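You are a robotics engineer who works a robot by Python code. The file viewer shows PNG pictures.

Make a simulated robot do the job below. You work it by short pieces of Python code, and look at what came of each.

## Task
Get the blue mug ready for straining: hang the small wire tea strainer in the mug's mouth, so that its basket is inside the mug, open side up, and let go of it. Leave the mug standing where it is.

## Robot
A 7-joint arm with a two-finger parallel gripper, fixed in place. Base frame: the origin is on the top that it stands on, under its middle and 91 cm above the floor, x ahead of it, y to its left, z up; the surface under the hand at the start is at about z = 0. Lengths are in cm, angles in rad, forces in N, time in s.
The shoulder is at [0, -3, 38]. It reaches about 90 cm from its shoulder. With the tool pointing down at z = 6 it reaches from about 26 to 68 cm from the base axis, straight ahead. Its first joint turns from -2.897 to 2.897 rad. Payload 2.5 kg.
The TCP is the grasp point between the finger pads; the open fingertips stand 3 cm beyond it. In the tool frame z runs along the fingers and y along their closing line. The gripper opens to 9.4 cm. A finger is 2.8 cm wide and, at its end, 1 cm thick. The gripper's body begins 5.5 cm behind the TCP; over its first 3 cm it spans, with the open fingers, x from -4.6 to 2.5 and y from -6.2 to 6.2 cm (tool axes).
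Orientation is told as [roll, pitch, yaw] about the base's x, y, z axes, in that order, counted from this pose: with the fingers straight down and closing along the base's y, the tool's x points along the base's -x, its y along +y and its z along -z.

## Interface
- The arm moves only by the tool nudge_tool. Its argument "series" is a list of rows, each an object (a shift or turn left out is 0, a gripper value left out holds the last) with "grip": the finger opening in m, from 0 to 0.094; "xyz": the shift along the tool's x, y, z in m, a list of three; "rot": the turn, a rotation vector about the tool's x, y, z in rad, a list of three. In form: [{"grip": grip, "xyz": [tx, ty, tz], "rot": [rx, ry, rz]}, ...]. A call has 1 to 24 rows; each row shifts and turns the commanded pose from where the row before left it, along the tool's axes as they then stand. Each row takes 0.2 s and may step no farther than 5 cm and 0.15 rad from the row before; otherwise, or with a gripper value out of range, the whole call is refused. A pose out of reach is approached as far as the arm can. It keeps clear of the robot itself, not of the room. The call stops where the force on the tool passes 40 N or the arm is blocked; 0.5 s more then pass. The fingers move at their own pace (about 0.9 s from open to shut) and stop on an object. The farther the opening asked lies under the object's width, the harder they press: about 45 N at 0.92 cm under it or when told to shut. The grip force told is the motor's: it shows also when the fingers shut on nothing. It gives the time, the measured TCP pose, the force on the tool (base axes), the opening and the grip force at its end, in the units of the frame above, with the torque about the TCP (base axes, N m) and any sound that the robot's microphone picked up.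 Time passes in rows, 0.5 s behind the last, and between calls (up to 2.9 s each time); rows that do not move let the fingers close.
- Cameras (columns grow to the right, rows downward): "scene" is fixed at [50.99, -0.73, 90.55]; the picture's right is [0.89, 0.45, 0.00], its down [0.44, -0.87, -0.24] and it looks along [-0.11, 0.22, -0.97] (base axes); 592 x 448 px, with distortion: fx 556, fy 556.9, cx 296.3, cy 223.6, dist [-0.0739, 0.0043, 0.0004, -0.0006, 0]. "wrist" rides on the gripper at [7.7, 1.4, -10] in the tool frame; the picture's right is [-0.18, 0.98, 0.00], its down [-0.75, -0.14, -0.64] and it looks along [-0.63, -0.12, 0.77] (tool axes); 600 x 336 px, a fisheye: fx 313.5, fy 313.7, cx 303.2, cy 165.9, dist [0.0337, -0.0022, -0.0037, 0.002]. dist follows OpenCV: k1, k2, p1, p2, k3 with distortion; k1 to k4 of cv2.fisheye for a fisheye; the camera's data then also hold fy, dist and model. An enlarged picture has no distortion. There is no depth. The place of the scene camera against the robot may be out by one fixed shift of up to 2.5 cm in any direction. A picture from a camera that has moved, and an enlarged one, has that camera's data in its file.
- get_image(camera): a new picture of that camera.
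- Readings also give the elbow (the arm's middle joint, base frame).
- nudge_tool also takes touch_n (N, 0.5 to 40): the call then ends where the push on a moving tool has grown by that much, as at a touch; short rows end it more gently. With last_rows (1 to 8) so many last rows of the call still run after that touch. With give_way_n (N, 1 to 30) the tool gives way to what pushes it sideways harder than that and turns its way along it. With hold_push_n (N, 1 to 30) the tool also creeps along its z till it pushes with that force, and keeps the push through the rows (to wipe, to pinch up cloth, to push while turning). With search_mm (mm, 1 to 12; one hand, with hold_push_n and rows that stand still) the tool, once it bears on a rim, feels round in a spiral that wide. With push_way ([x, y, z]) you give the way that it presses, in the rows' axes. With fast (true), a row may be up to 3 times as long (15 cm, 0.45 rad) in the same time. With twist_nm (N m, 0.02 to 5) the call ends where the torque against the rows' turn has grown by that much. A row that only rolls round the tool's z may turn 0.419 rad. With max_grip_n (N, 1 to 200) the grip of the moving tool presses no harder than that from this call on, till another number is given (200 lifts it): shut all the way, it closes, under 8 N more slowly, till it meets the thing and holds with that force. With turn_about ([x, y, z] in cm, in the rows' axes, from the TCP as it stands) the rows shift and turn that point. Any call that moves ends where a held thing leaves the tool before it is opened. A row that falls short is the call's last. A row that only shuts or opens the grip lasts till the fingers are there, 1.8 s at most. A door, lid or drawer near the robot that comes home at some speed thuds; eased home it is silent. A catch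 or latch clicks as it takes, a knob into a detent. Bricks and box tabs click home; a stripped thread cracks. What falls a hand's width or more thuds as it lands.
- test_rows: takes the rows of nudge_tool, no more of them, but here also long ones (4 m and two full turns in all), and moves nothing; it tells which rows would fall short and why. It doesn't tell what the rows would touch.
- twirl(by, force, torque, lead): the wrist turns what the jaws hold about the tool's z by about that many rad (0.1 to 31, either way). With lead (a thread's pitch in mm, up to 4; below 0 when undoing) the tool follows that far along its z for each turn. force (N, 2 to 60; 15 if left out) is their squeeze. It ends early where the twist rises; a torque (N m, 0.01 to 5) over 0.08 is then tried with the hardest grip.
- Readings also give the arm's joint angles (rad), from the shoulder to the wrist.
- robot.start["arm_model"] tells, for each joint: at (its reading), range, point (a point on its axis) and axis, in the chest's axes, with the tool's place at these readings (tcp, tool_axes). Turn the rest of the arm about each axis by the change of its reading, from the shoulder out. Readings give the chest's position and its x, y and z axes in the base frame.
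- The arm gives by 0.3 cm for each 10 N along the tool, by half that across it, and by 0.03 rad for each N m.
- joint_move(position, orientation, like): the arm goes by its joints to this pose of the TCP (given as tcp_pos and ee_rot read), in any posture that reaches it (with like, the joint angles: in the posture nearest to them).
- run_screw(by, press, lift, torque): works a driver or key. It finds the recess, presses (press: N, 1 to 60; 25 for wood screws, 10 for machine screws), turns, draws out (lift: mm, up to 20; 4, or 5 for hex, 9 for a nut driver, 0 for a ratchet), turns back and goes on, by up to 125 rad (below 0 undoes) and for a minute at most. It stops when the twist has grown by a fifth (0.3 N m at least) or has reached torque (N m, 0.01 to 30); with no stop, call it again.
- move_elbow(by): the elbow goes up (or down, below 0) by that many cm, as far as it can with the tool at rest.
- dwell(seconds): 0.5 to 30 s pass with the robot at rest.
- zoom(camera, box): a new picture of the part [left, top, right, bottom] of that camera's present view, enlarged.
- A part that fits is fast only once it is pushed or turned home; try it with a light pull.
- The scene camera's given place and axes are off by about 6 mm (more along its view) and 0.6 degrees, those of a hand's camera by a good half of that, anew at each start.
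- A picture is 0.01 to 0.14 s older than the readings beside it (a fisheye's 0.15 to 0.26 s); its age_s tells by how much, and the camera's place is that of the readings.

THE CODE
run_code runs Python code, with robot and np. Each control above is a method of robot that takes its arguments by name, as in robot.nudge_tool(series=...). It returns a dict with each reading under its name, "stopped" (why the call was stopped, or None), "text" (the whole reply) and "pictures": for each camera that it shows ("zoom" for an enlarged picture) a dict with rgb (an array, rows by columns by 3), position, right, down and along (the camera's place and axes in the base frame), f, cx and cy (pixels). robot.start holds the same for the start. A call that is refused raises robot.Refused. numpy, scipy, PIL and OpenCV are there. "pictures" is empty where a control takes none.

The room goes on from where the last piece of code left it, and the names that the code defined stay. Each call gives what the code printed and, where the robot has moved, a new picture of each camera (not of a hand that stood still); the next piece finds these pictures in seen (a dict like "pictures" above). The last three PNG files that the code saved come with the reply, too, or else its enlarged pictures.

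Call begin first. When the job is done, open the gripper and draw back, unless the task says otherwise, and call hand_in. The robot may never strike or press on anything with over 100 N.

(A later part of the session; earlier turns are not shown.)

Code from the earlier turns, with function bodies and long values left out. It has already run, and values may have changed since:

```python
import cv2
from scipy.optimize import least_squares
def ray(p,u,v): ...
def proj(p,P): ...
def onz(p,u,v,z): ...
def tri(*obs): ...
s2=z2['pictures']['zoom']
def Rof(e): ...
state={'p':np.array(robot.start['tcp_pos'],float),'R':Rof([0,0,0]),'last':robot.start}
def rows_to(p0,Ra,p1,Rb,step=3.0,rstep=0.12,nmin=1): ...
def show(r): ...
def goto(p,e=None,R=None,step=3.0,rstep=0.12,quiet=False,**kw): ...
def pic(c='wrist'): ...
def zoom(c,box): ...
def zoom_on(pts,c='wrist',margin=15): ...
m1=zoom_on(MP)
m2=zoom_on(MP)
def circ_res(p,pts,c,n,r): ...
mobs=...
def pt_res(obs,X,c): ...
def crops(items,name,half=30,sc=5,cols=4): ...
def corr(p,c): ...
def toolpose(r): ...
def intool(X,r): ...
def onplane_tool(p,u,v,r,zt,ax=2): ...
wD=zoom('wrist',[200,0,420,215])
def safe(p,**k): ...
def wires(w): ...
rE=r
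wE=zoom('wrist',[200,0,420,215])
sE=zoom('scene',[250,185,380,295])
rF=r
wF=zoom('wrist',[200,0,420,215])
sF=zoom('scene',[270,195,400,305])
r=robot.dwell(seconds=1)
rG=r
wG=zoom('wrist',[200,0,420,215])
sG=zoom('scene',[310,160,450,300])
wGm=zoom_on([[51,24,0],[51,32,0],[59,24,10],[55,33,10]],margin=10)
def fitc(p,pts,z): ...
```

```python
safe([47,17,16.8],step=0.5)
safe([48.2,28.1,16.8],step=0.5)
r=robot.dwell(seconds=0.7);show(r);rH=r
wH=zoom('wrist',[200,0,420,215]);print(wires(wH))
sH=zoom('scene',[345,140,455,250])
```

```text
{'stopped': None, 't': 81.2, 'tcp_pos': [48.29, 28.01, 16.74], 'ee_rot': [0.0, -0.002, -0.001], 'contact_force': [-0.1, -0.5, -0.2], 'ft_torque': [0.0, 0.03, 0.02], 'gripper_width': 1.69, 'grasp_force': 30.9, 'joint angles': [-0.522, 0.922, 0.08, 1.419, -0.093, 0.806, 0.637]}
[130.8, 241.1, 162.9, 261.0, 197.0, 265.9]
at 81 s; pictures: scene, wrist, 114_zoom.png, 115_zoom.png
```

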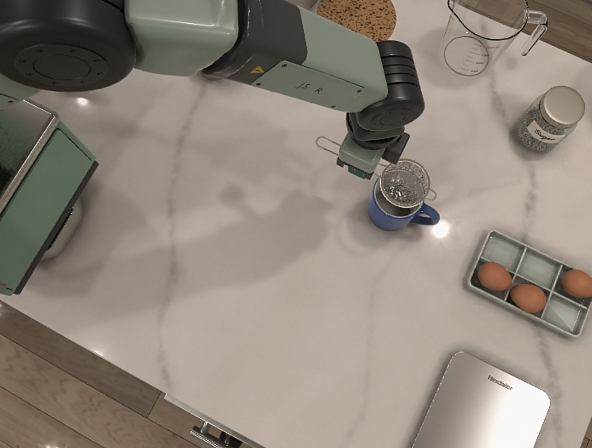

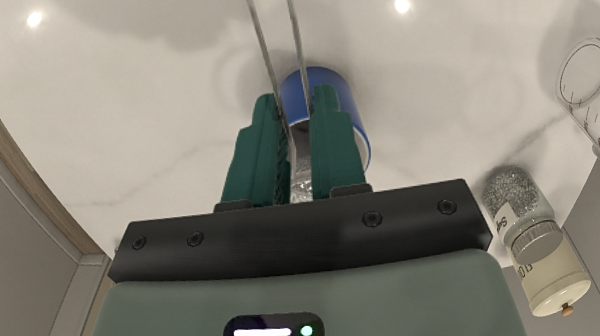

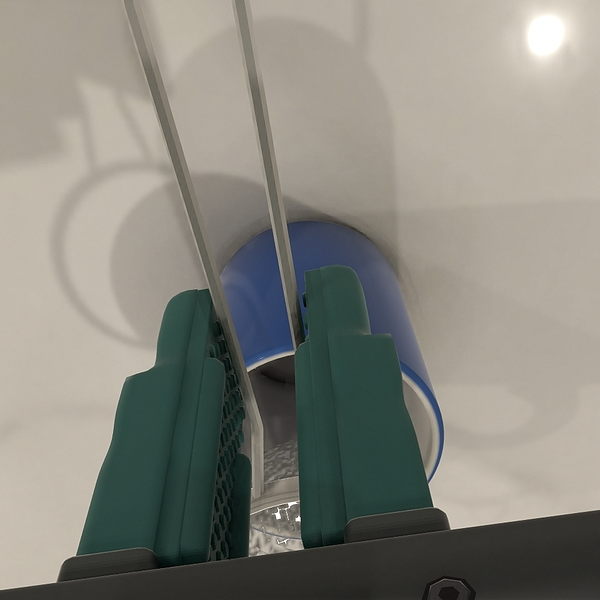

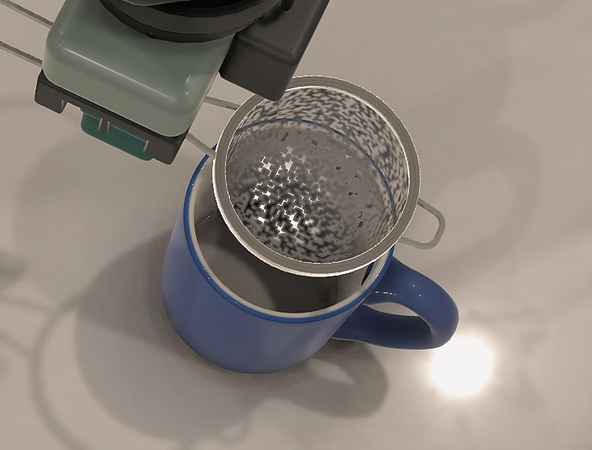

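```python
print(fitc(sH,[(213,178),(420,175),(316,75),(316,277)],16.74-2.0))
r=goto([48.2,28.15,13.0],step=0.3,touch_n=2.5)
r=robot.dwell(seconds=0.7);show(r);rI=r
wI=zoom('wrist',[200,0,420,215]);print(wires(wI))
sI=zoom('scene',[355,150,445,240])
```

```text
[53.632 28.688  3.69 ]
{'stopped': None, 't': 84.1, 'tcp_pos': [48.22, 27.89, 13.07], 'ee_rot': [0.0, -0.002, -0.001], 'contact_force': [0.2, 0.3, -0.7], 'ft_torque': [0.01, 0.04, 0.0], 'gripper_width': 1.69, 'grasp_force': 30.8, 'joint angles': [-0.527, 0.991, 0.075, 1.408, -0.096, 0.745, 0.641]}
{'stopped': None, 't': 84.8, 'tcp_pos': [48.21, 27.89, 13.08], 'ee_rot': [0.0, -0.002, -0.001], 'contact_force': [0.2, -0.6, -0.2], 'ft_torque': [0.01, 0.0, 0.03], 'gripper_width': 1.69, 'grasp_force': 30.9, 'joint angles': [-0.527, 0.991, 0.075, 1.408, -0.096, 0.745, 0.641]}
[130.7, 240.8, 164.5, 261.0, 197.3, 279.8]
at 85 s; pictures: scene, wrist, 119_zoom.png, 120_zoom.png
```

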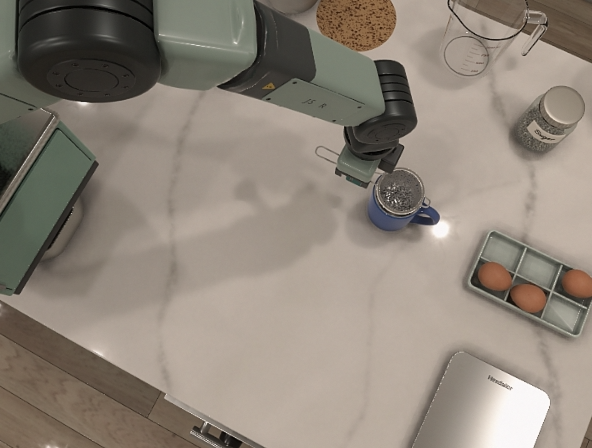

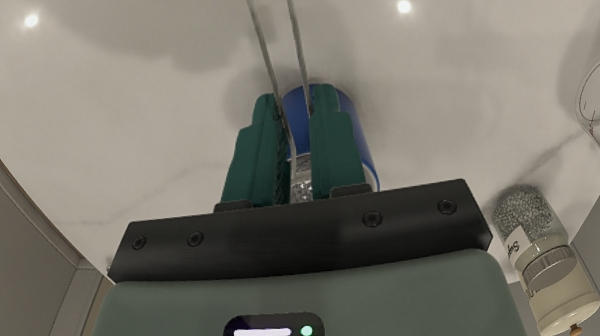

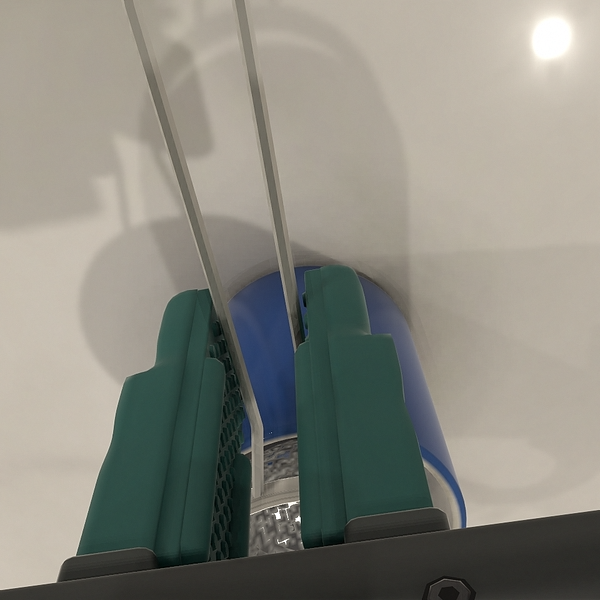

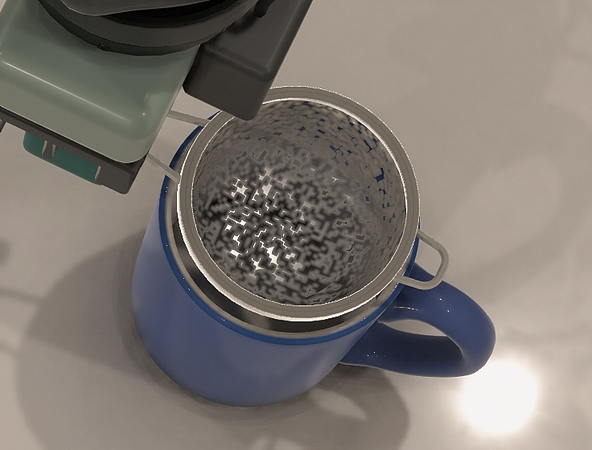

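```python
c=fitc(sI,[(177,204),(420,202),(298,86),(298,320)],13.08-2.0);print(c)
d=np.array([53.72,28.72])-c[:2];print(d)
r=goto(state['p']+[d[0],d[1],0],quiet=True)
r=goto(state['p']+[0,0,-1.0],step=0.12,touch_n=2)
r=robot.dwell(seconds=0.7);show(r);rJ=r
wJ=zoom('wrist',[200,0,420,215]);print(wires(wJ))
sJ=zoom('scene',[355,150,445,240])
```

```text
[53.638 28.689  3.667]
[0.082 0.031]
{'stopped': None, 't': 87.3, 'tcp_pos': [48.16, 28.18, 12.11], 'ee_rot': [0.0, 0.0, -0.001], 'contact_force': [0.6, -1.2, -0.1], 'ft_torque': [0.03, 0.01, 0.02], 'gripper_width': 1.69, 'grasp_force': 30.6, 'joint angles': [-0.529, 1.012, 0.073, 1.401, -0.096, 0.731, 0.641]}
{'stopped': None, 't': 88.0, 'tcp_pos': [48.16, 28.18, 12.12], 'ee_rot': [0.0, -0.002, -0.001], 'contact_force': [0.2, 0.5, -0.8], 'ft_torque': [-0.01, 0.02, 0.01], 'gripper_width': 1.69, 'grasp_force': 30.9, 'joint angles': [-0.529, 1.012, 0.073, 1.401, -0.096, 0.731, 0.641]}
[131.4, 240.8, 164.3, 260.9, 197.7, 279.8]
at 88 s; pictures: scene, wrist, 125_zoom.png, 126_zoom.png
```

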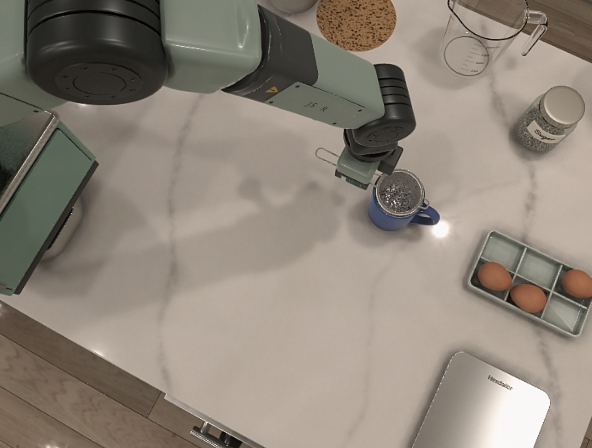

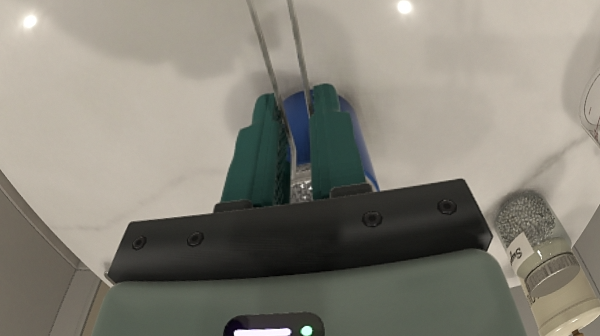

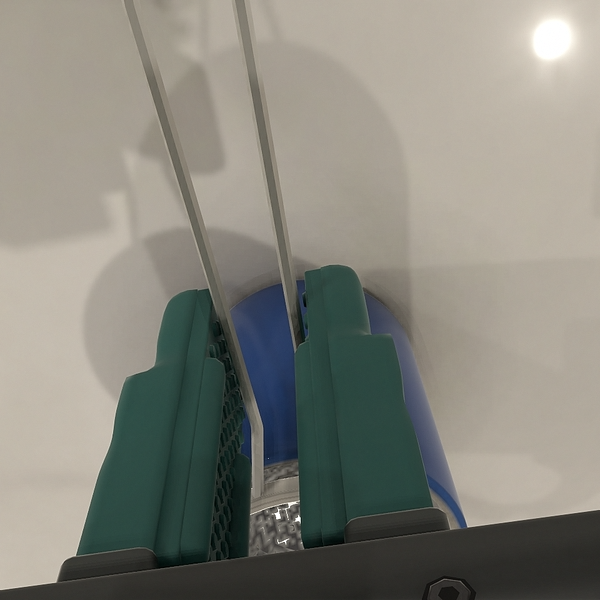

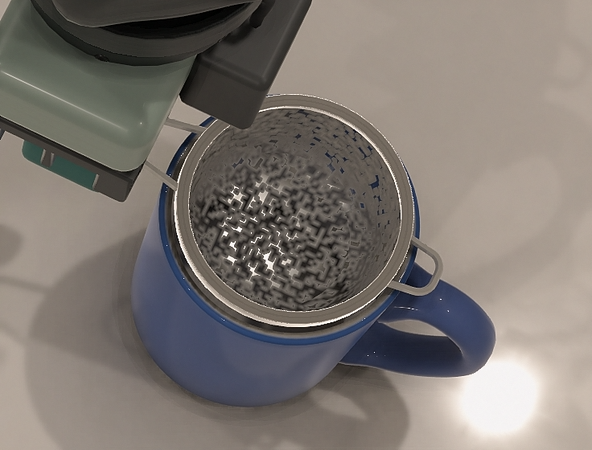

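```python
rows=[{'xyz':[-0.00006,0,0.0006]} for _ in range(22)]
r=robot.nudge_tool(series=rows,touch_n=2.0);show(r)
state['p']=np.array(r['tcp_pos'])
r=robot.dwell(seconds=1);show(r);rK=r
wK=zoom('wrist',[200,0,420,215]);print(wires(wK))
sK=zoom('scene',[355,150,445,240])
```

```text
{'stopped': "stopped in row 10: the force on the tool changed by as much as was asked; the commanded pose now lies on the row's line, as far along as the tool got", 't': 90.5, 'tcp_pos': [48.27, 28.02, 11.74], 'ee_rot': [-0.002, -0.006, 0.0], 'contact_force': [-0.7, -0.2, 1.1], 'ft_torque': [-0.03, -0.19, -0.02], 'gripper_width': 1.69, 'grasp_force': 30.8, 'joint angles': [-0.531, 1.019, 0.07, 1.4, -0.098, 0.723, 0.642]}
{'stopped': None, 't': 91.5, 'tcp_pos': [48.28, 28.02, 11.74], 'ee_rot': [-0.002, -0.006, 0.0], 'contact_force': [-0.4, 0.2, 0.6], 'ft_torque': [0.01, -0.12, 0.01], 'gripper_width': 1.69, 'grasp_force': 30.7, 'joint angles': [-0.531, 1.019, 0.07, 1.4, -0.098, 0.723, 0.642]}
[138.0, 240.6, 164.4, 261.0, 197.6, 279.8]
at 92 s; pictures: scene, wrist, 130_zoom.png, 131_zoom.png
```

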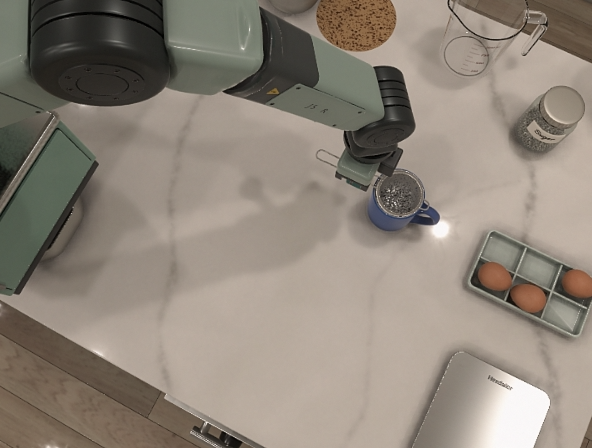

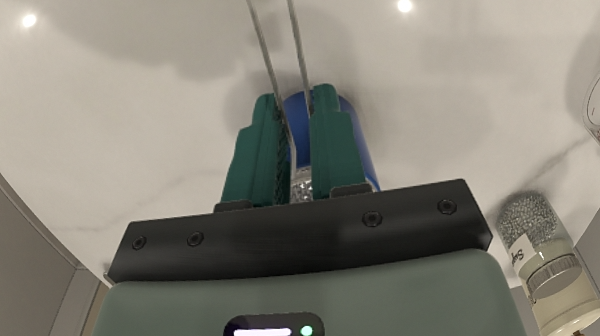

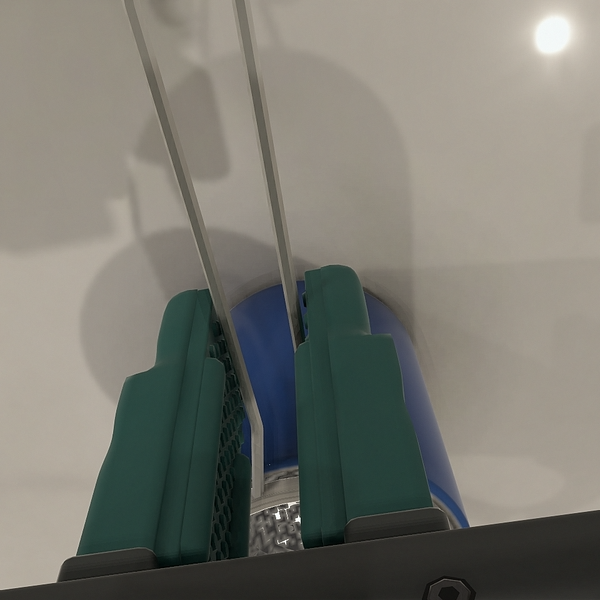

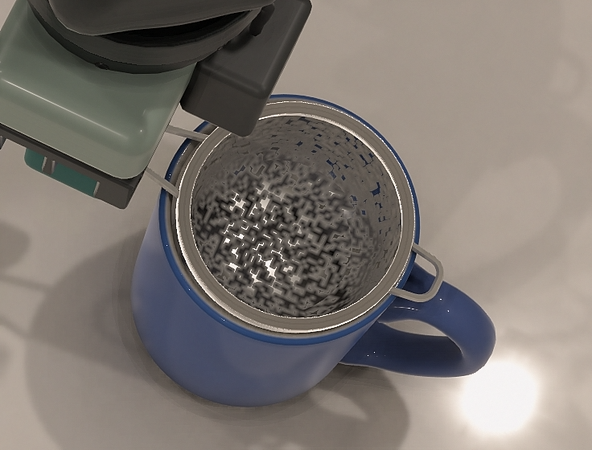

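```python
r=robot.nudge_tool(series=[{'grip':0.021},{},{},{'grip':0.026},{},{'grip':0.034},{},{'grip':0.045},{},{}]);show(r)
r=robot.dwell(seconds=1.5);show(r)
wL=zoom('wrist',[200,0,420,215])
sL=zoom('scene',[355,150,445,240])
```

```text
{'stopped': None, 't': 94.7, 'tcp_pos': [48.24, 28.18, 11.63], 'ee_rot': [0.003, 0.005, -0.003], 'contact_force': [0.5, 0.2, -0.2], 'ft_torque': [0.01, -0.01, 0.04], 'gripper_width': 4.49, 'grasp_force': 0.1, 'joint angles': [-0.524, 1.025, 0.077, 1.391, -0.093, 0.733, 0.635]}
{'stopped': None, 't': 96.2, 'tcp_pos': [48.24, 28.18, 11.63], 'ee_rot': [0.003, 0.005, -0.003], 'contact_force': [0.4, -0.3, 0.1], 'ft_torque': [0.01, -0.02, -0.03], 'gripper_width': 4.49, 'grasp_force': 0.0, 'joint angles': [-0.524, 1.025, 0.077, 1.391, -0.093, 0.733, 0.635]}
at 96 s; pictures: scene, wrist, 135_zoom.png, 136_zoom.png
```

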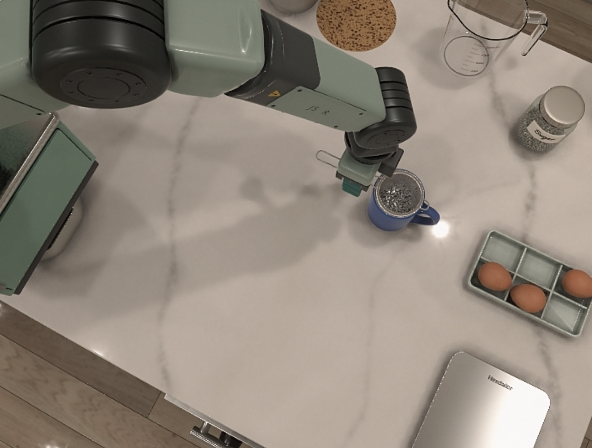

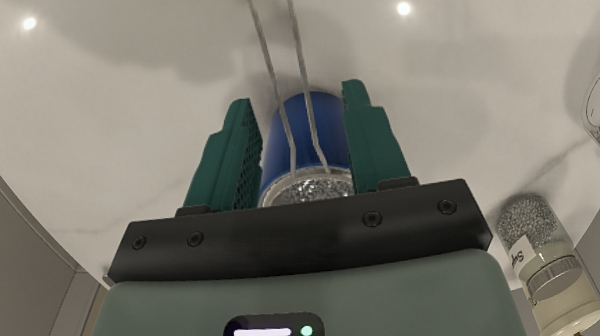

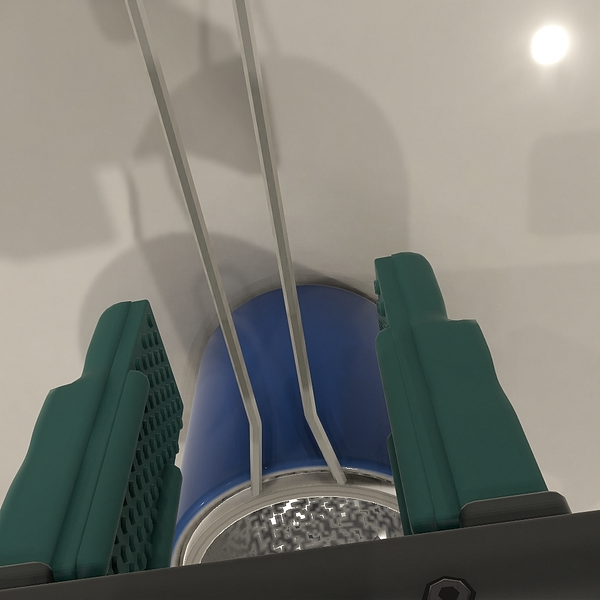

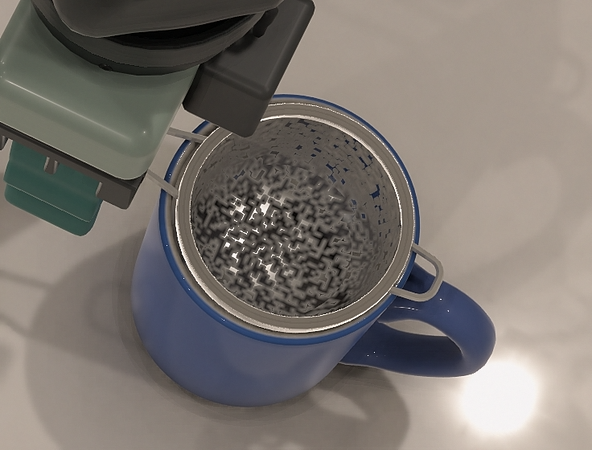

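```python
r=goto(state['p']+[0,0,5],step=0.6,touch_n=3)
if not r['stopped']:
    goto(state['p']+[0,0,7],step=2)
    robot.nudge_tool(series=[{'grip':0.094}])
    goto([40,22,27],step=2)
    r=robot.dwell(seconds=5);show(r)
    sM=zoom('scene',[305,135,455,250])
    wM=zoom_on([[40,28,9.5],[62,28,9.5],[55,23,0],[55,33,10],[50,28,0]],margin=15)
    sN=zoom('scene',[345,150,455,250])
```

```text
{'stopped': None, 't': 98.7, 'tcp_pos': [48.4, 27.87, 16.56], 'ee_rot': [0.003, 0.005, -0.003], 'contact_force': [0.0, 0.6, 0.3], 'ft_torque': [0.01, -0.03, 0.0], 'gripper_width': 4.49, 'grasp_force': 0.1, 'joint angles': [-0.518, 0.932, 0.082, 1.405, -0.084, 0.812, 0.628]}
{'stopped': None, 't': 99.8, 'tcp_pos': [48.39, 27.95, 23.66], 'ee_rot': [0.003, 0.004, -0.002], 'contact_force': [1.1, -0.6, -0.5], 'ft_torque': [0.0, 0.01, -0.03], 'gripper_width': 4.49, 'grasp_force': 0.1, 'joint angles': [-0.513, 0.815, 0.087, 1.393, -0.073, 0.939, 0.62]}
{'stopped': None, 't': 102.4, 'tcp_pos': [40.11, 22.14, 26.9], 'ee_rot': [0.005, 0.004, -0.002], 'contact_force': [0.6, -0.2, 0.2], 'ft_torque': [-0.01, 0.01, 0.02], 'gripper_width': 9.36, 'grasp_force': 0.0, 'joint angles': [-0.485, 0.534, 0.094, 1.822, -0.061, 0.789, 0.613]}
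{'stopped': None, 't': 107.4, 'tcp_pos': [40.14, 22.15, 26.89], 'ee_rot': [0.003, 0.005, -0.002], 'contact_force': [0.2, 0.4, 0.2], 'ft_torque': [0.04, 0.01, 0.01], 'gripper_width': 9.36, 'grasp_force': 0.1, 'joint angles': [-0.485, 0.536, 0.094, 1.82, -0.061, 0.792, 0.613]}
at 107 s; pictures: scene, wrist, 143_zoom.png, 145_zoom.png, 146_zoom.png
```

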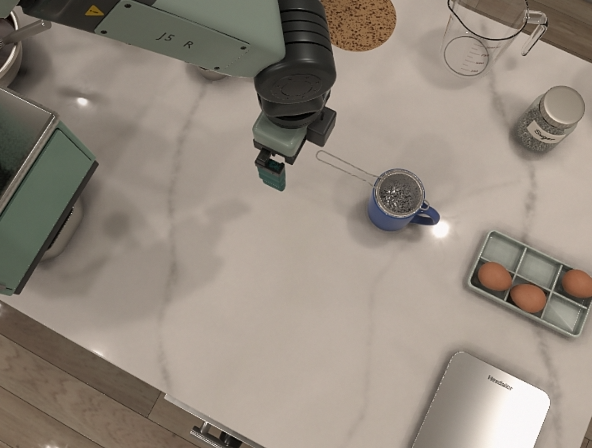

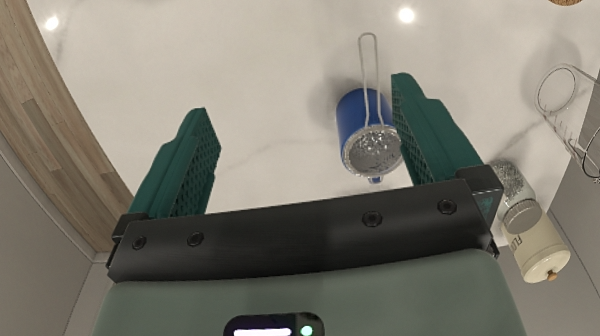

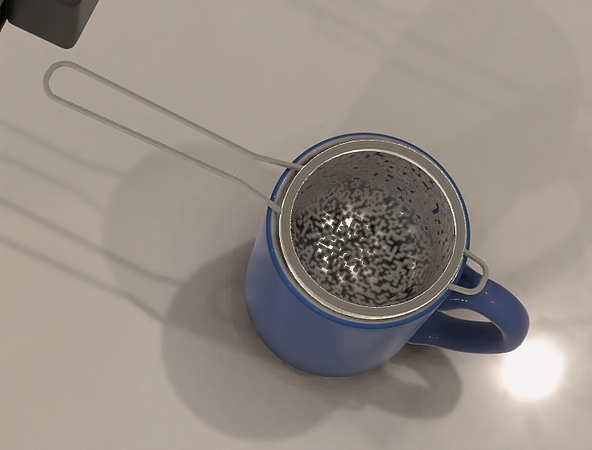

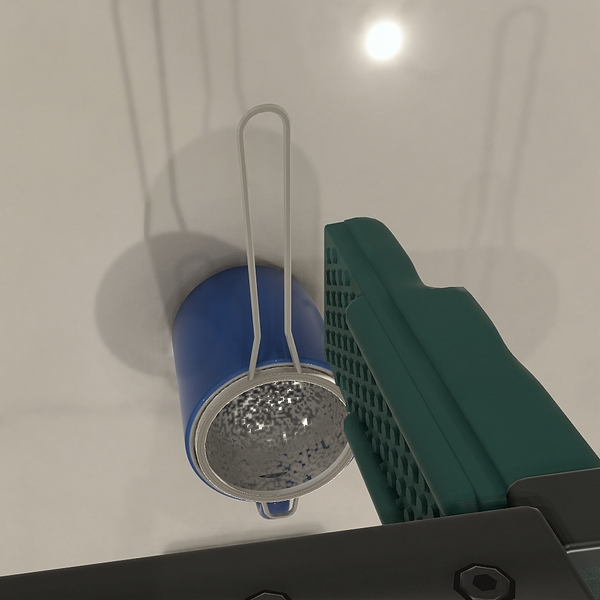

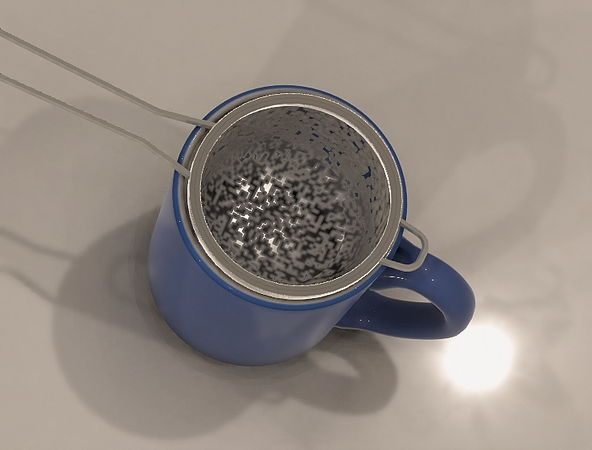

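Request:
hand_in()

```text
Handed in.
```

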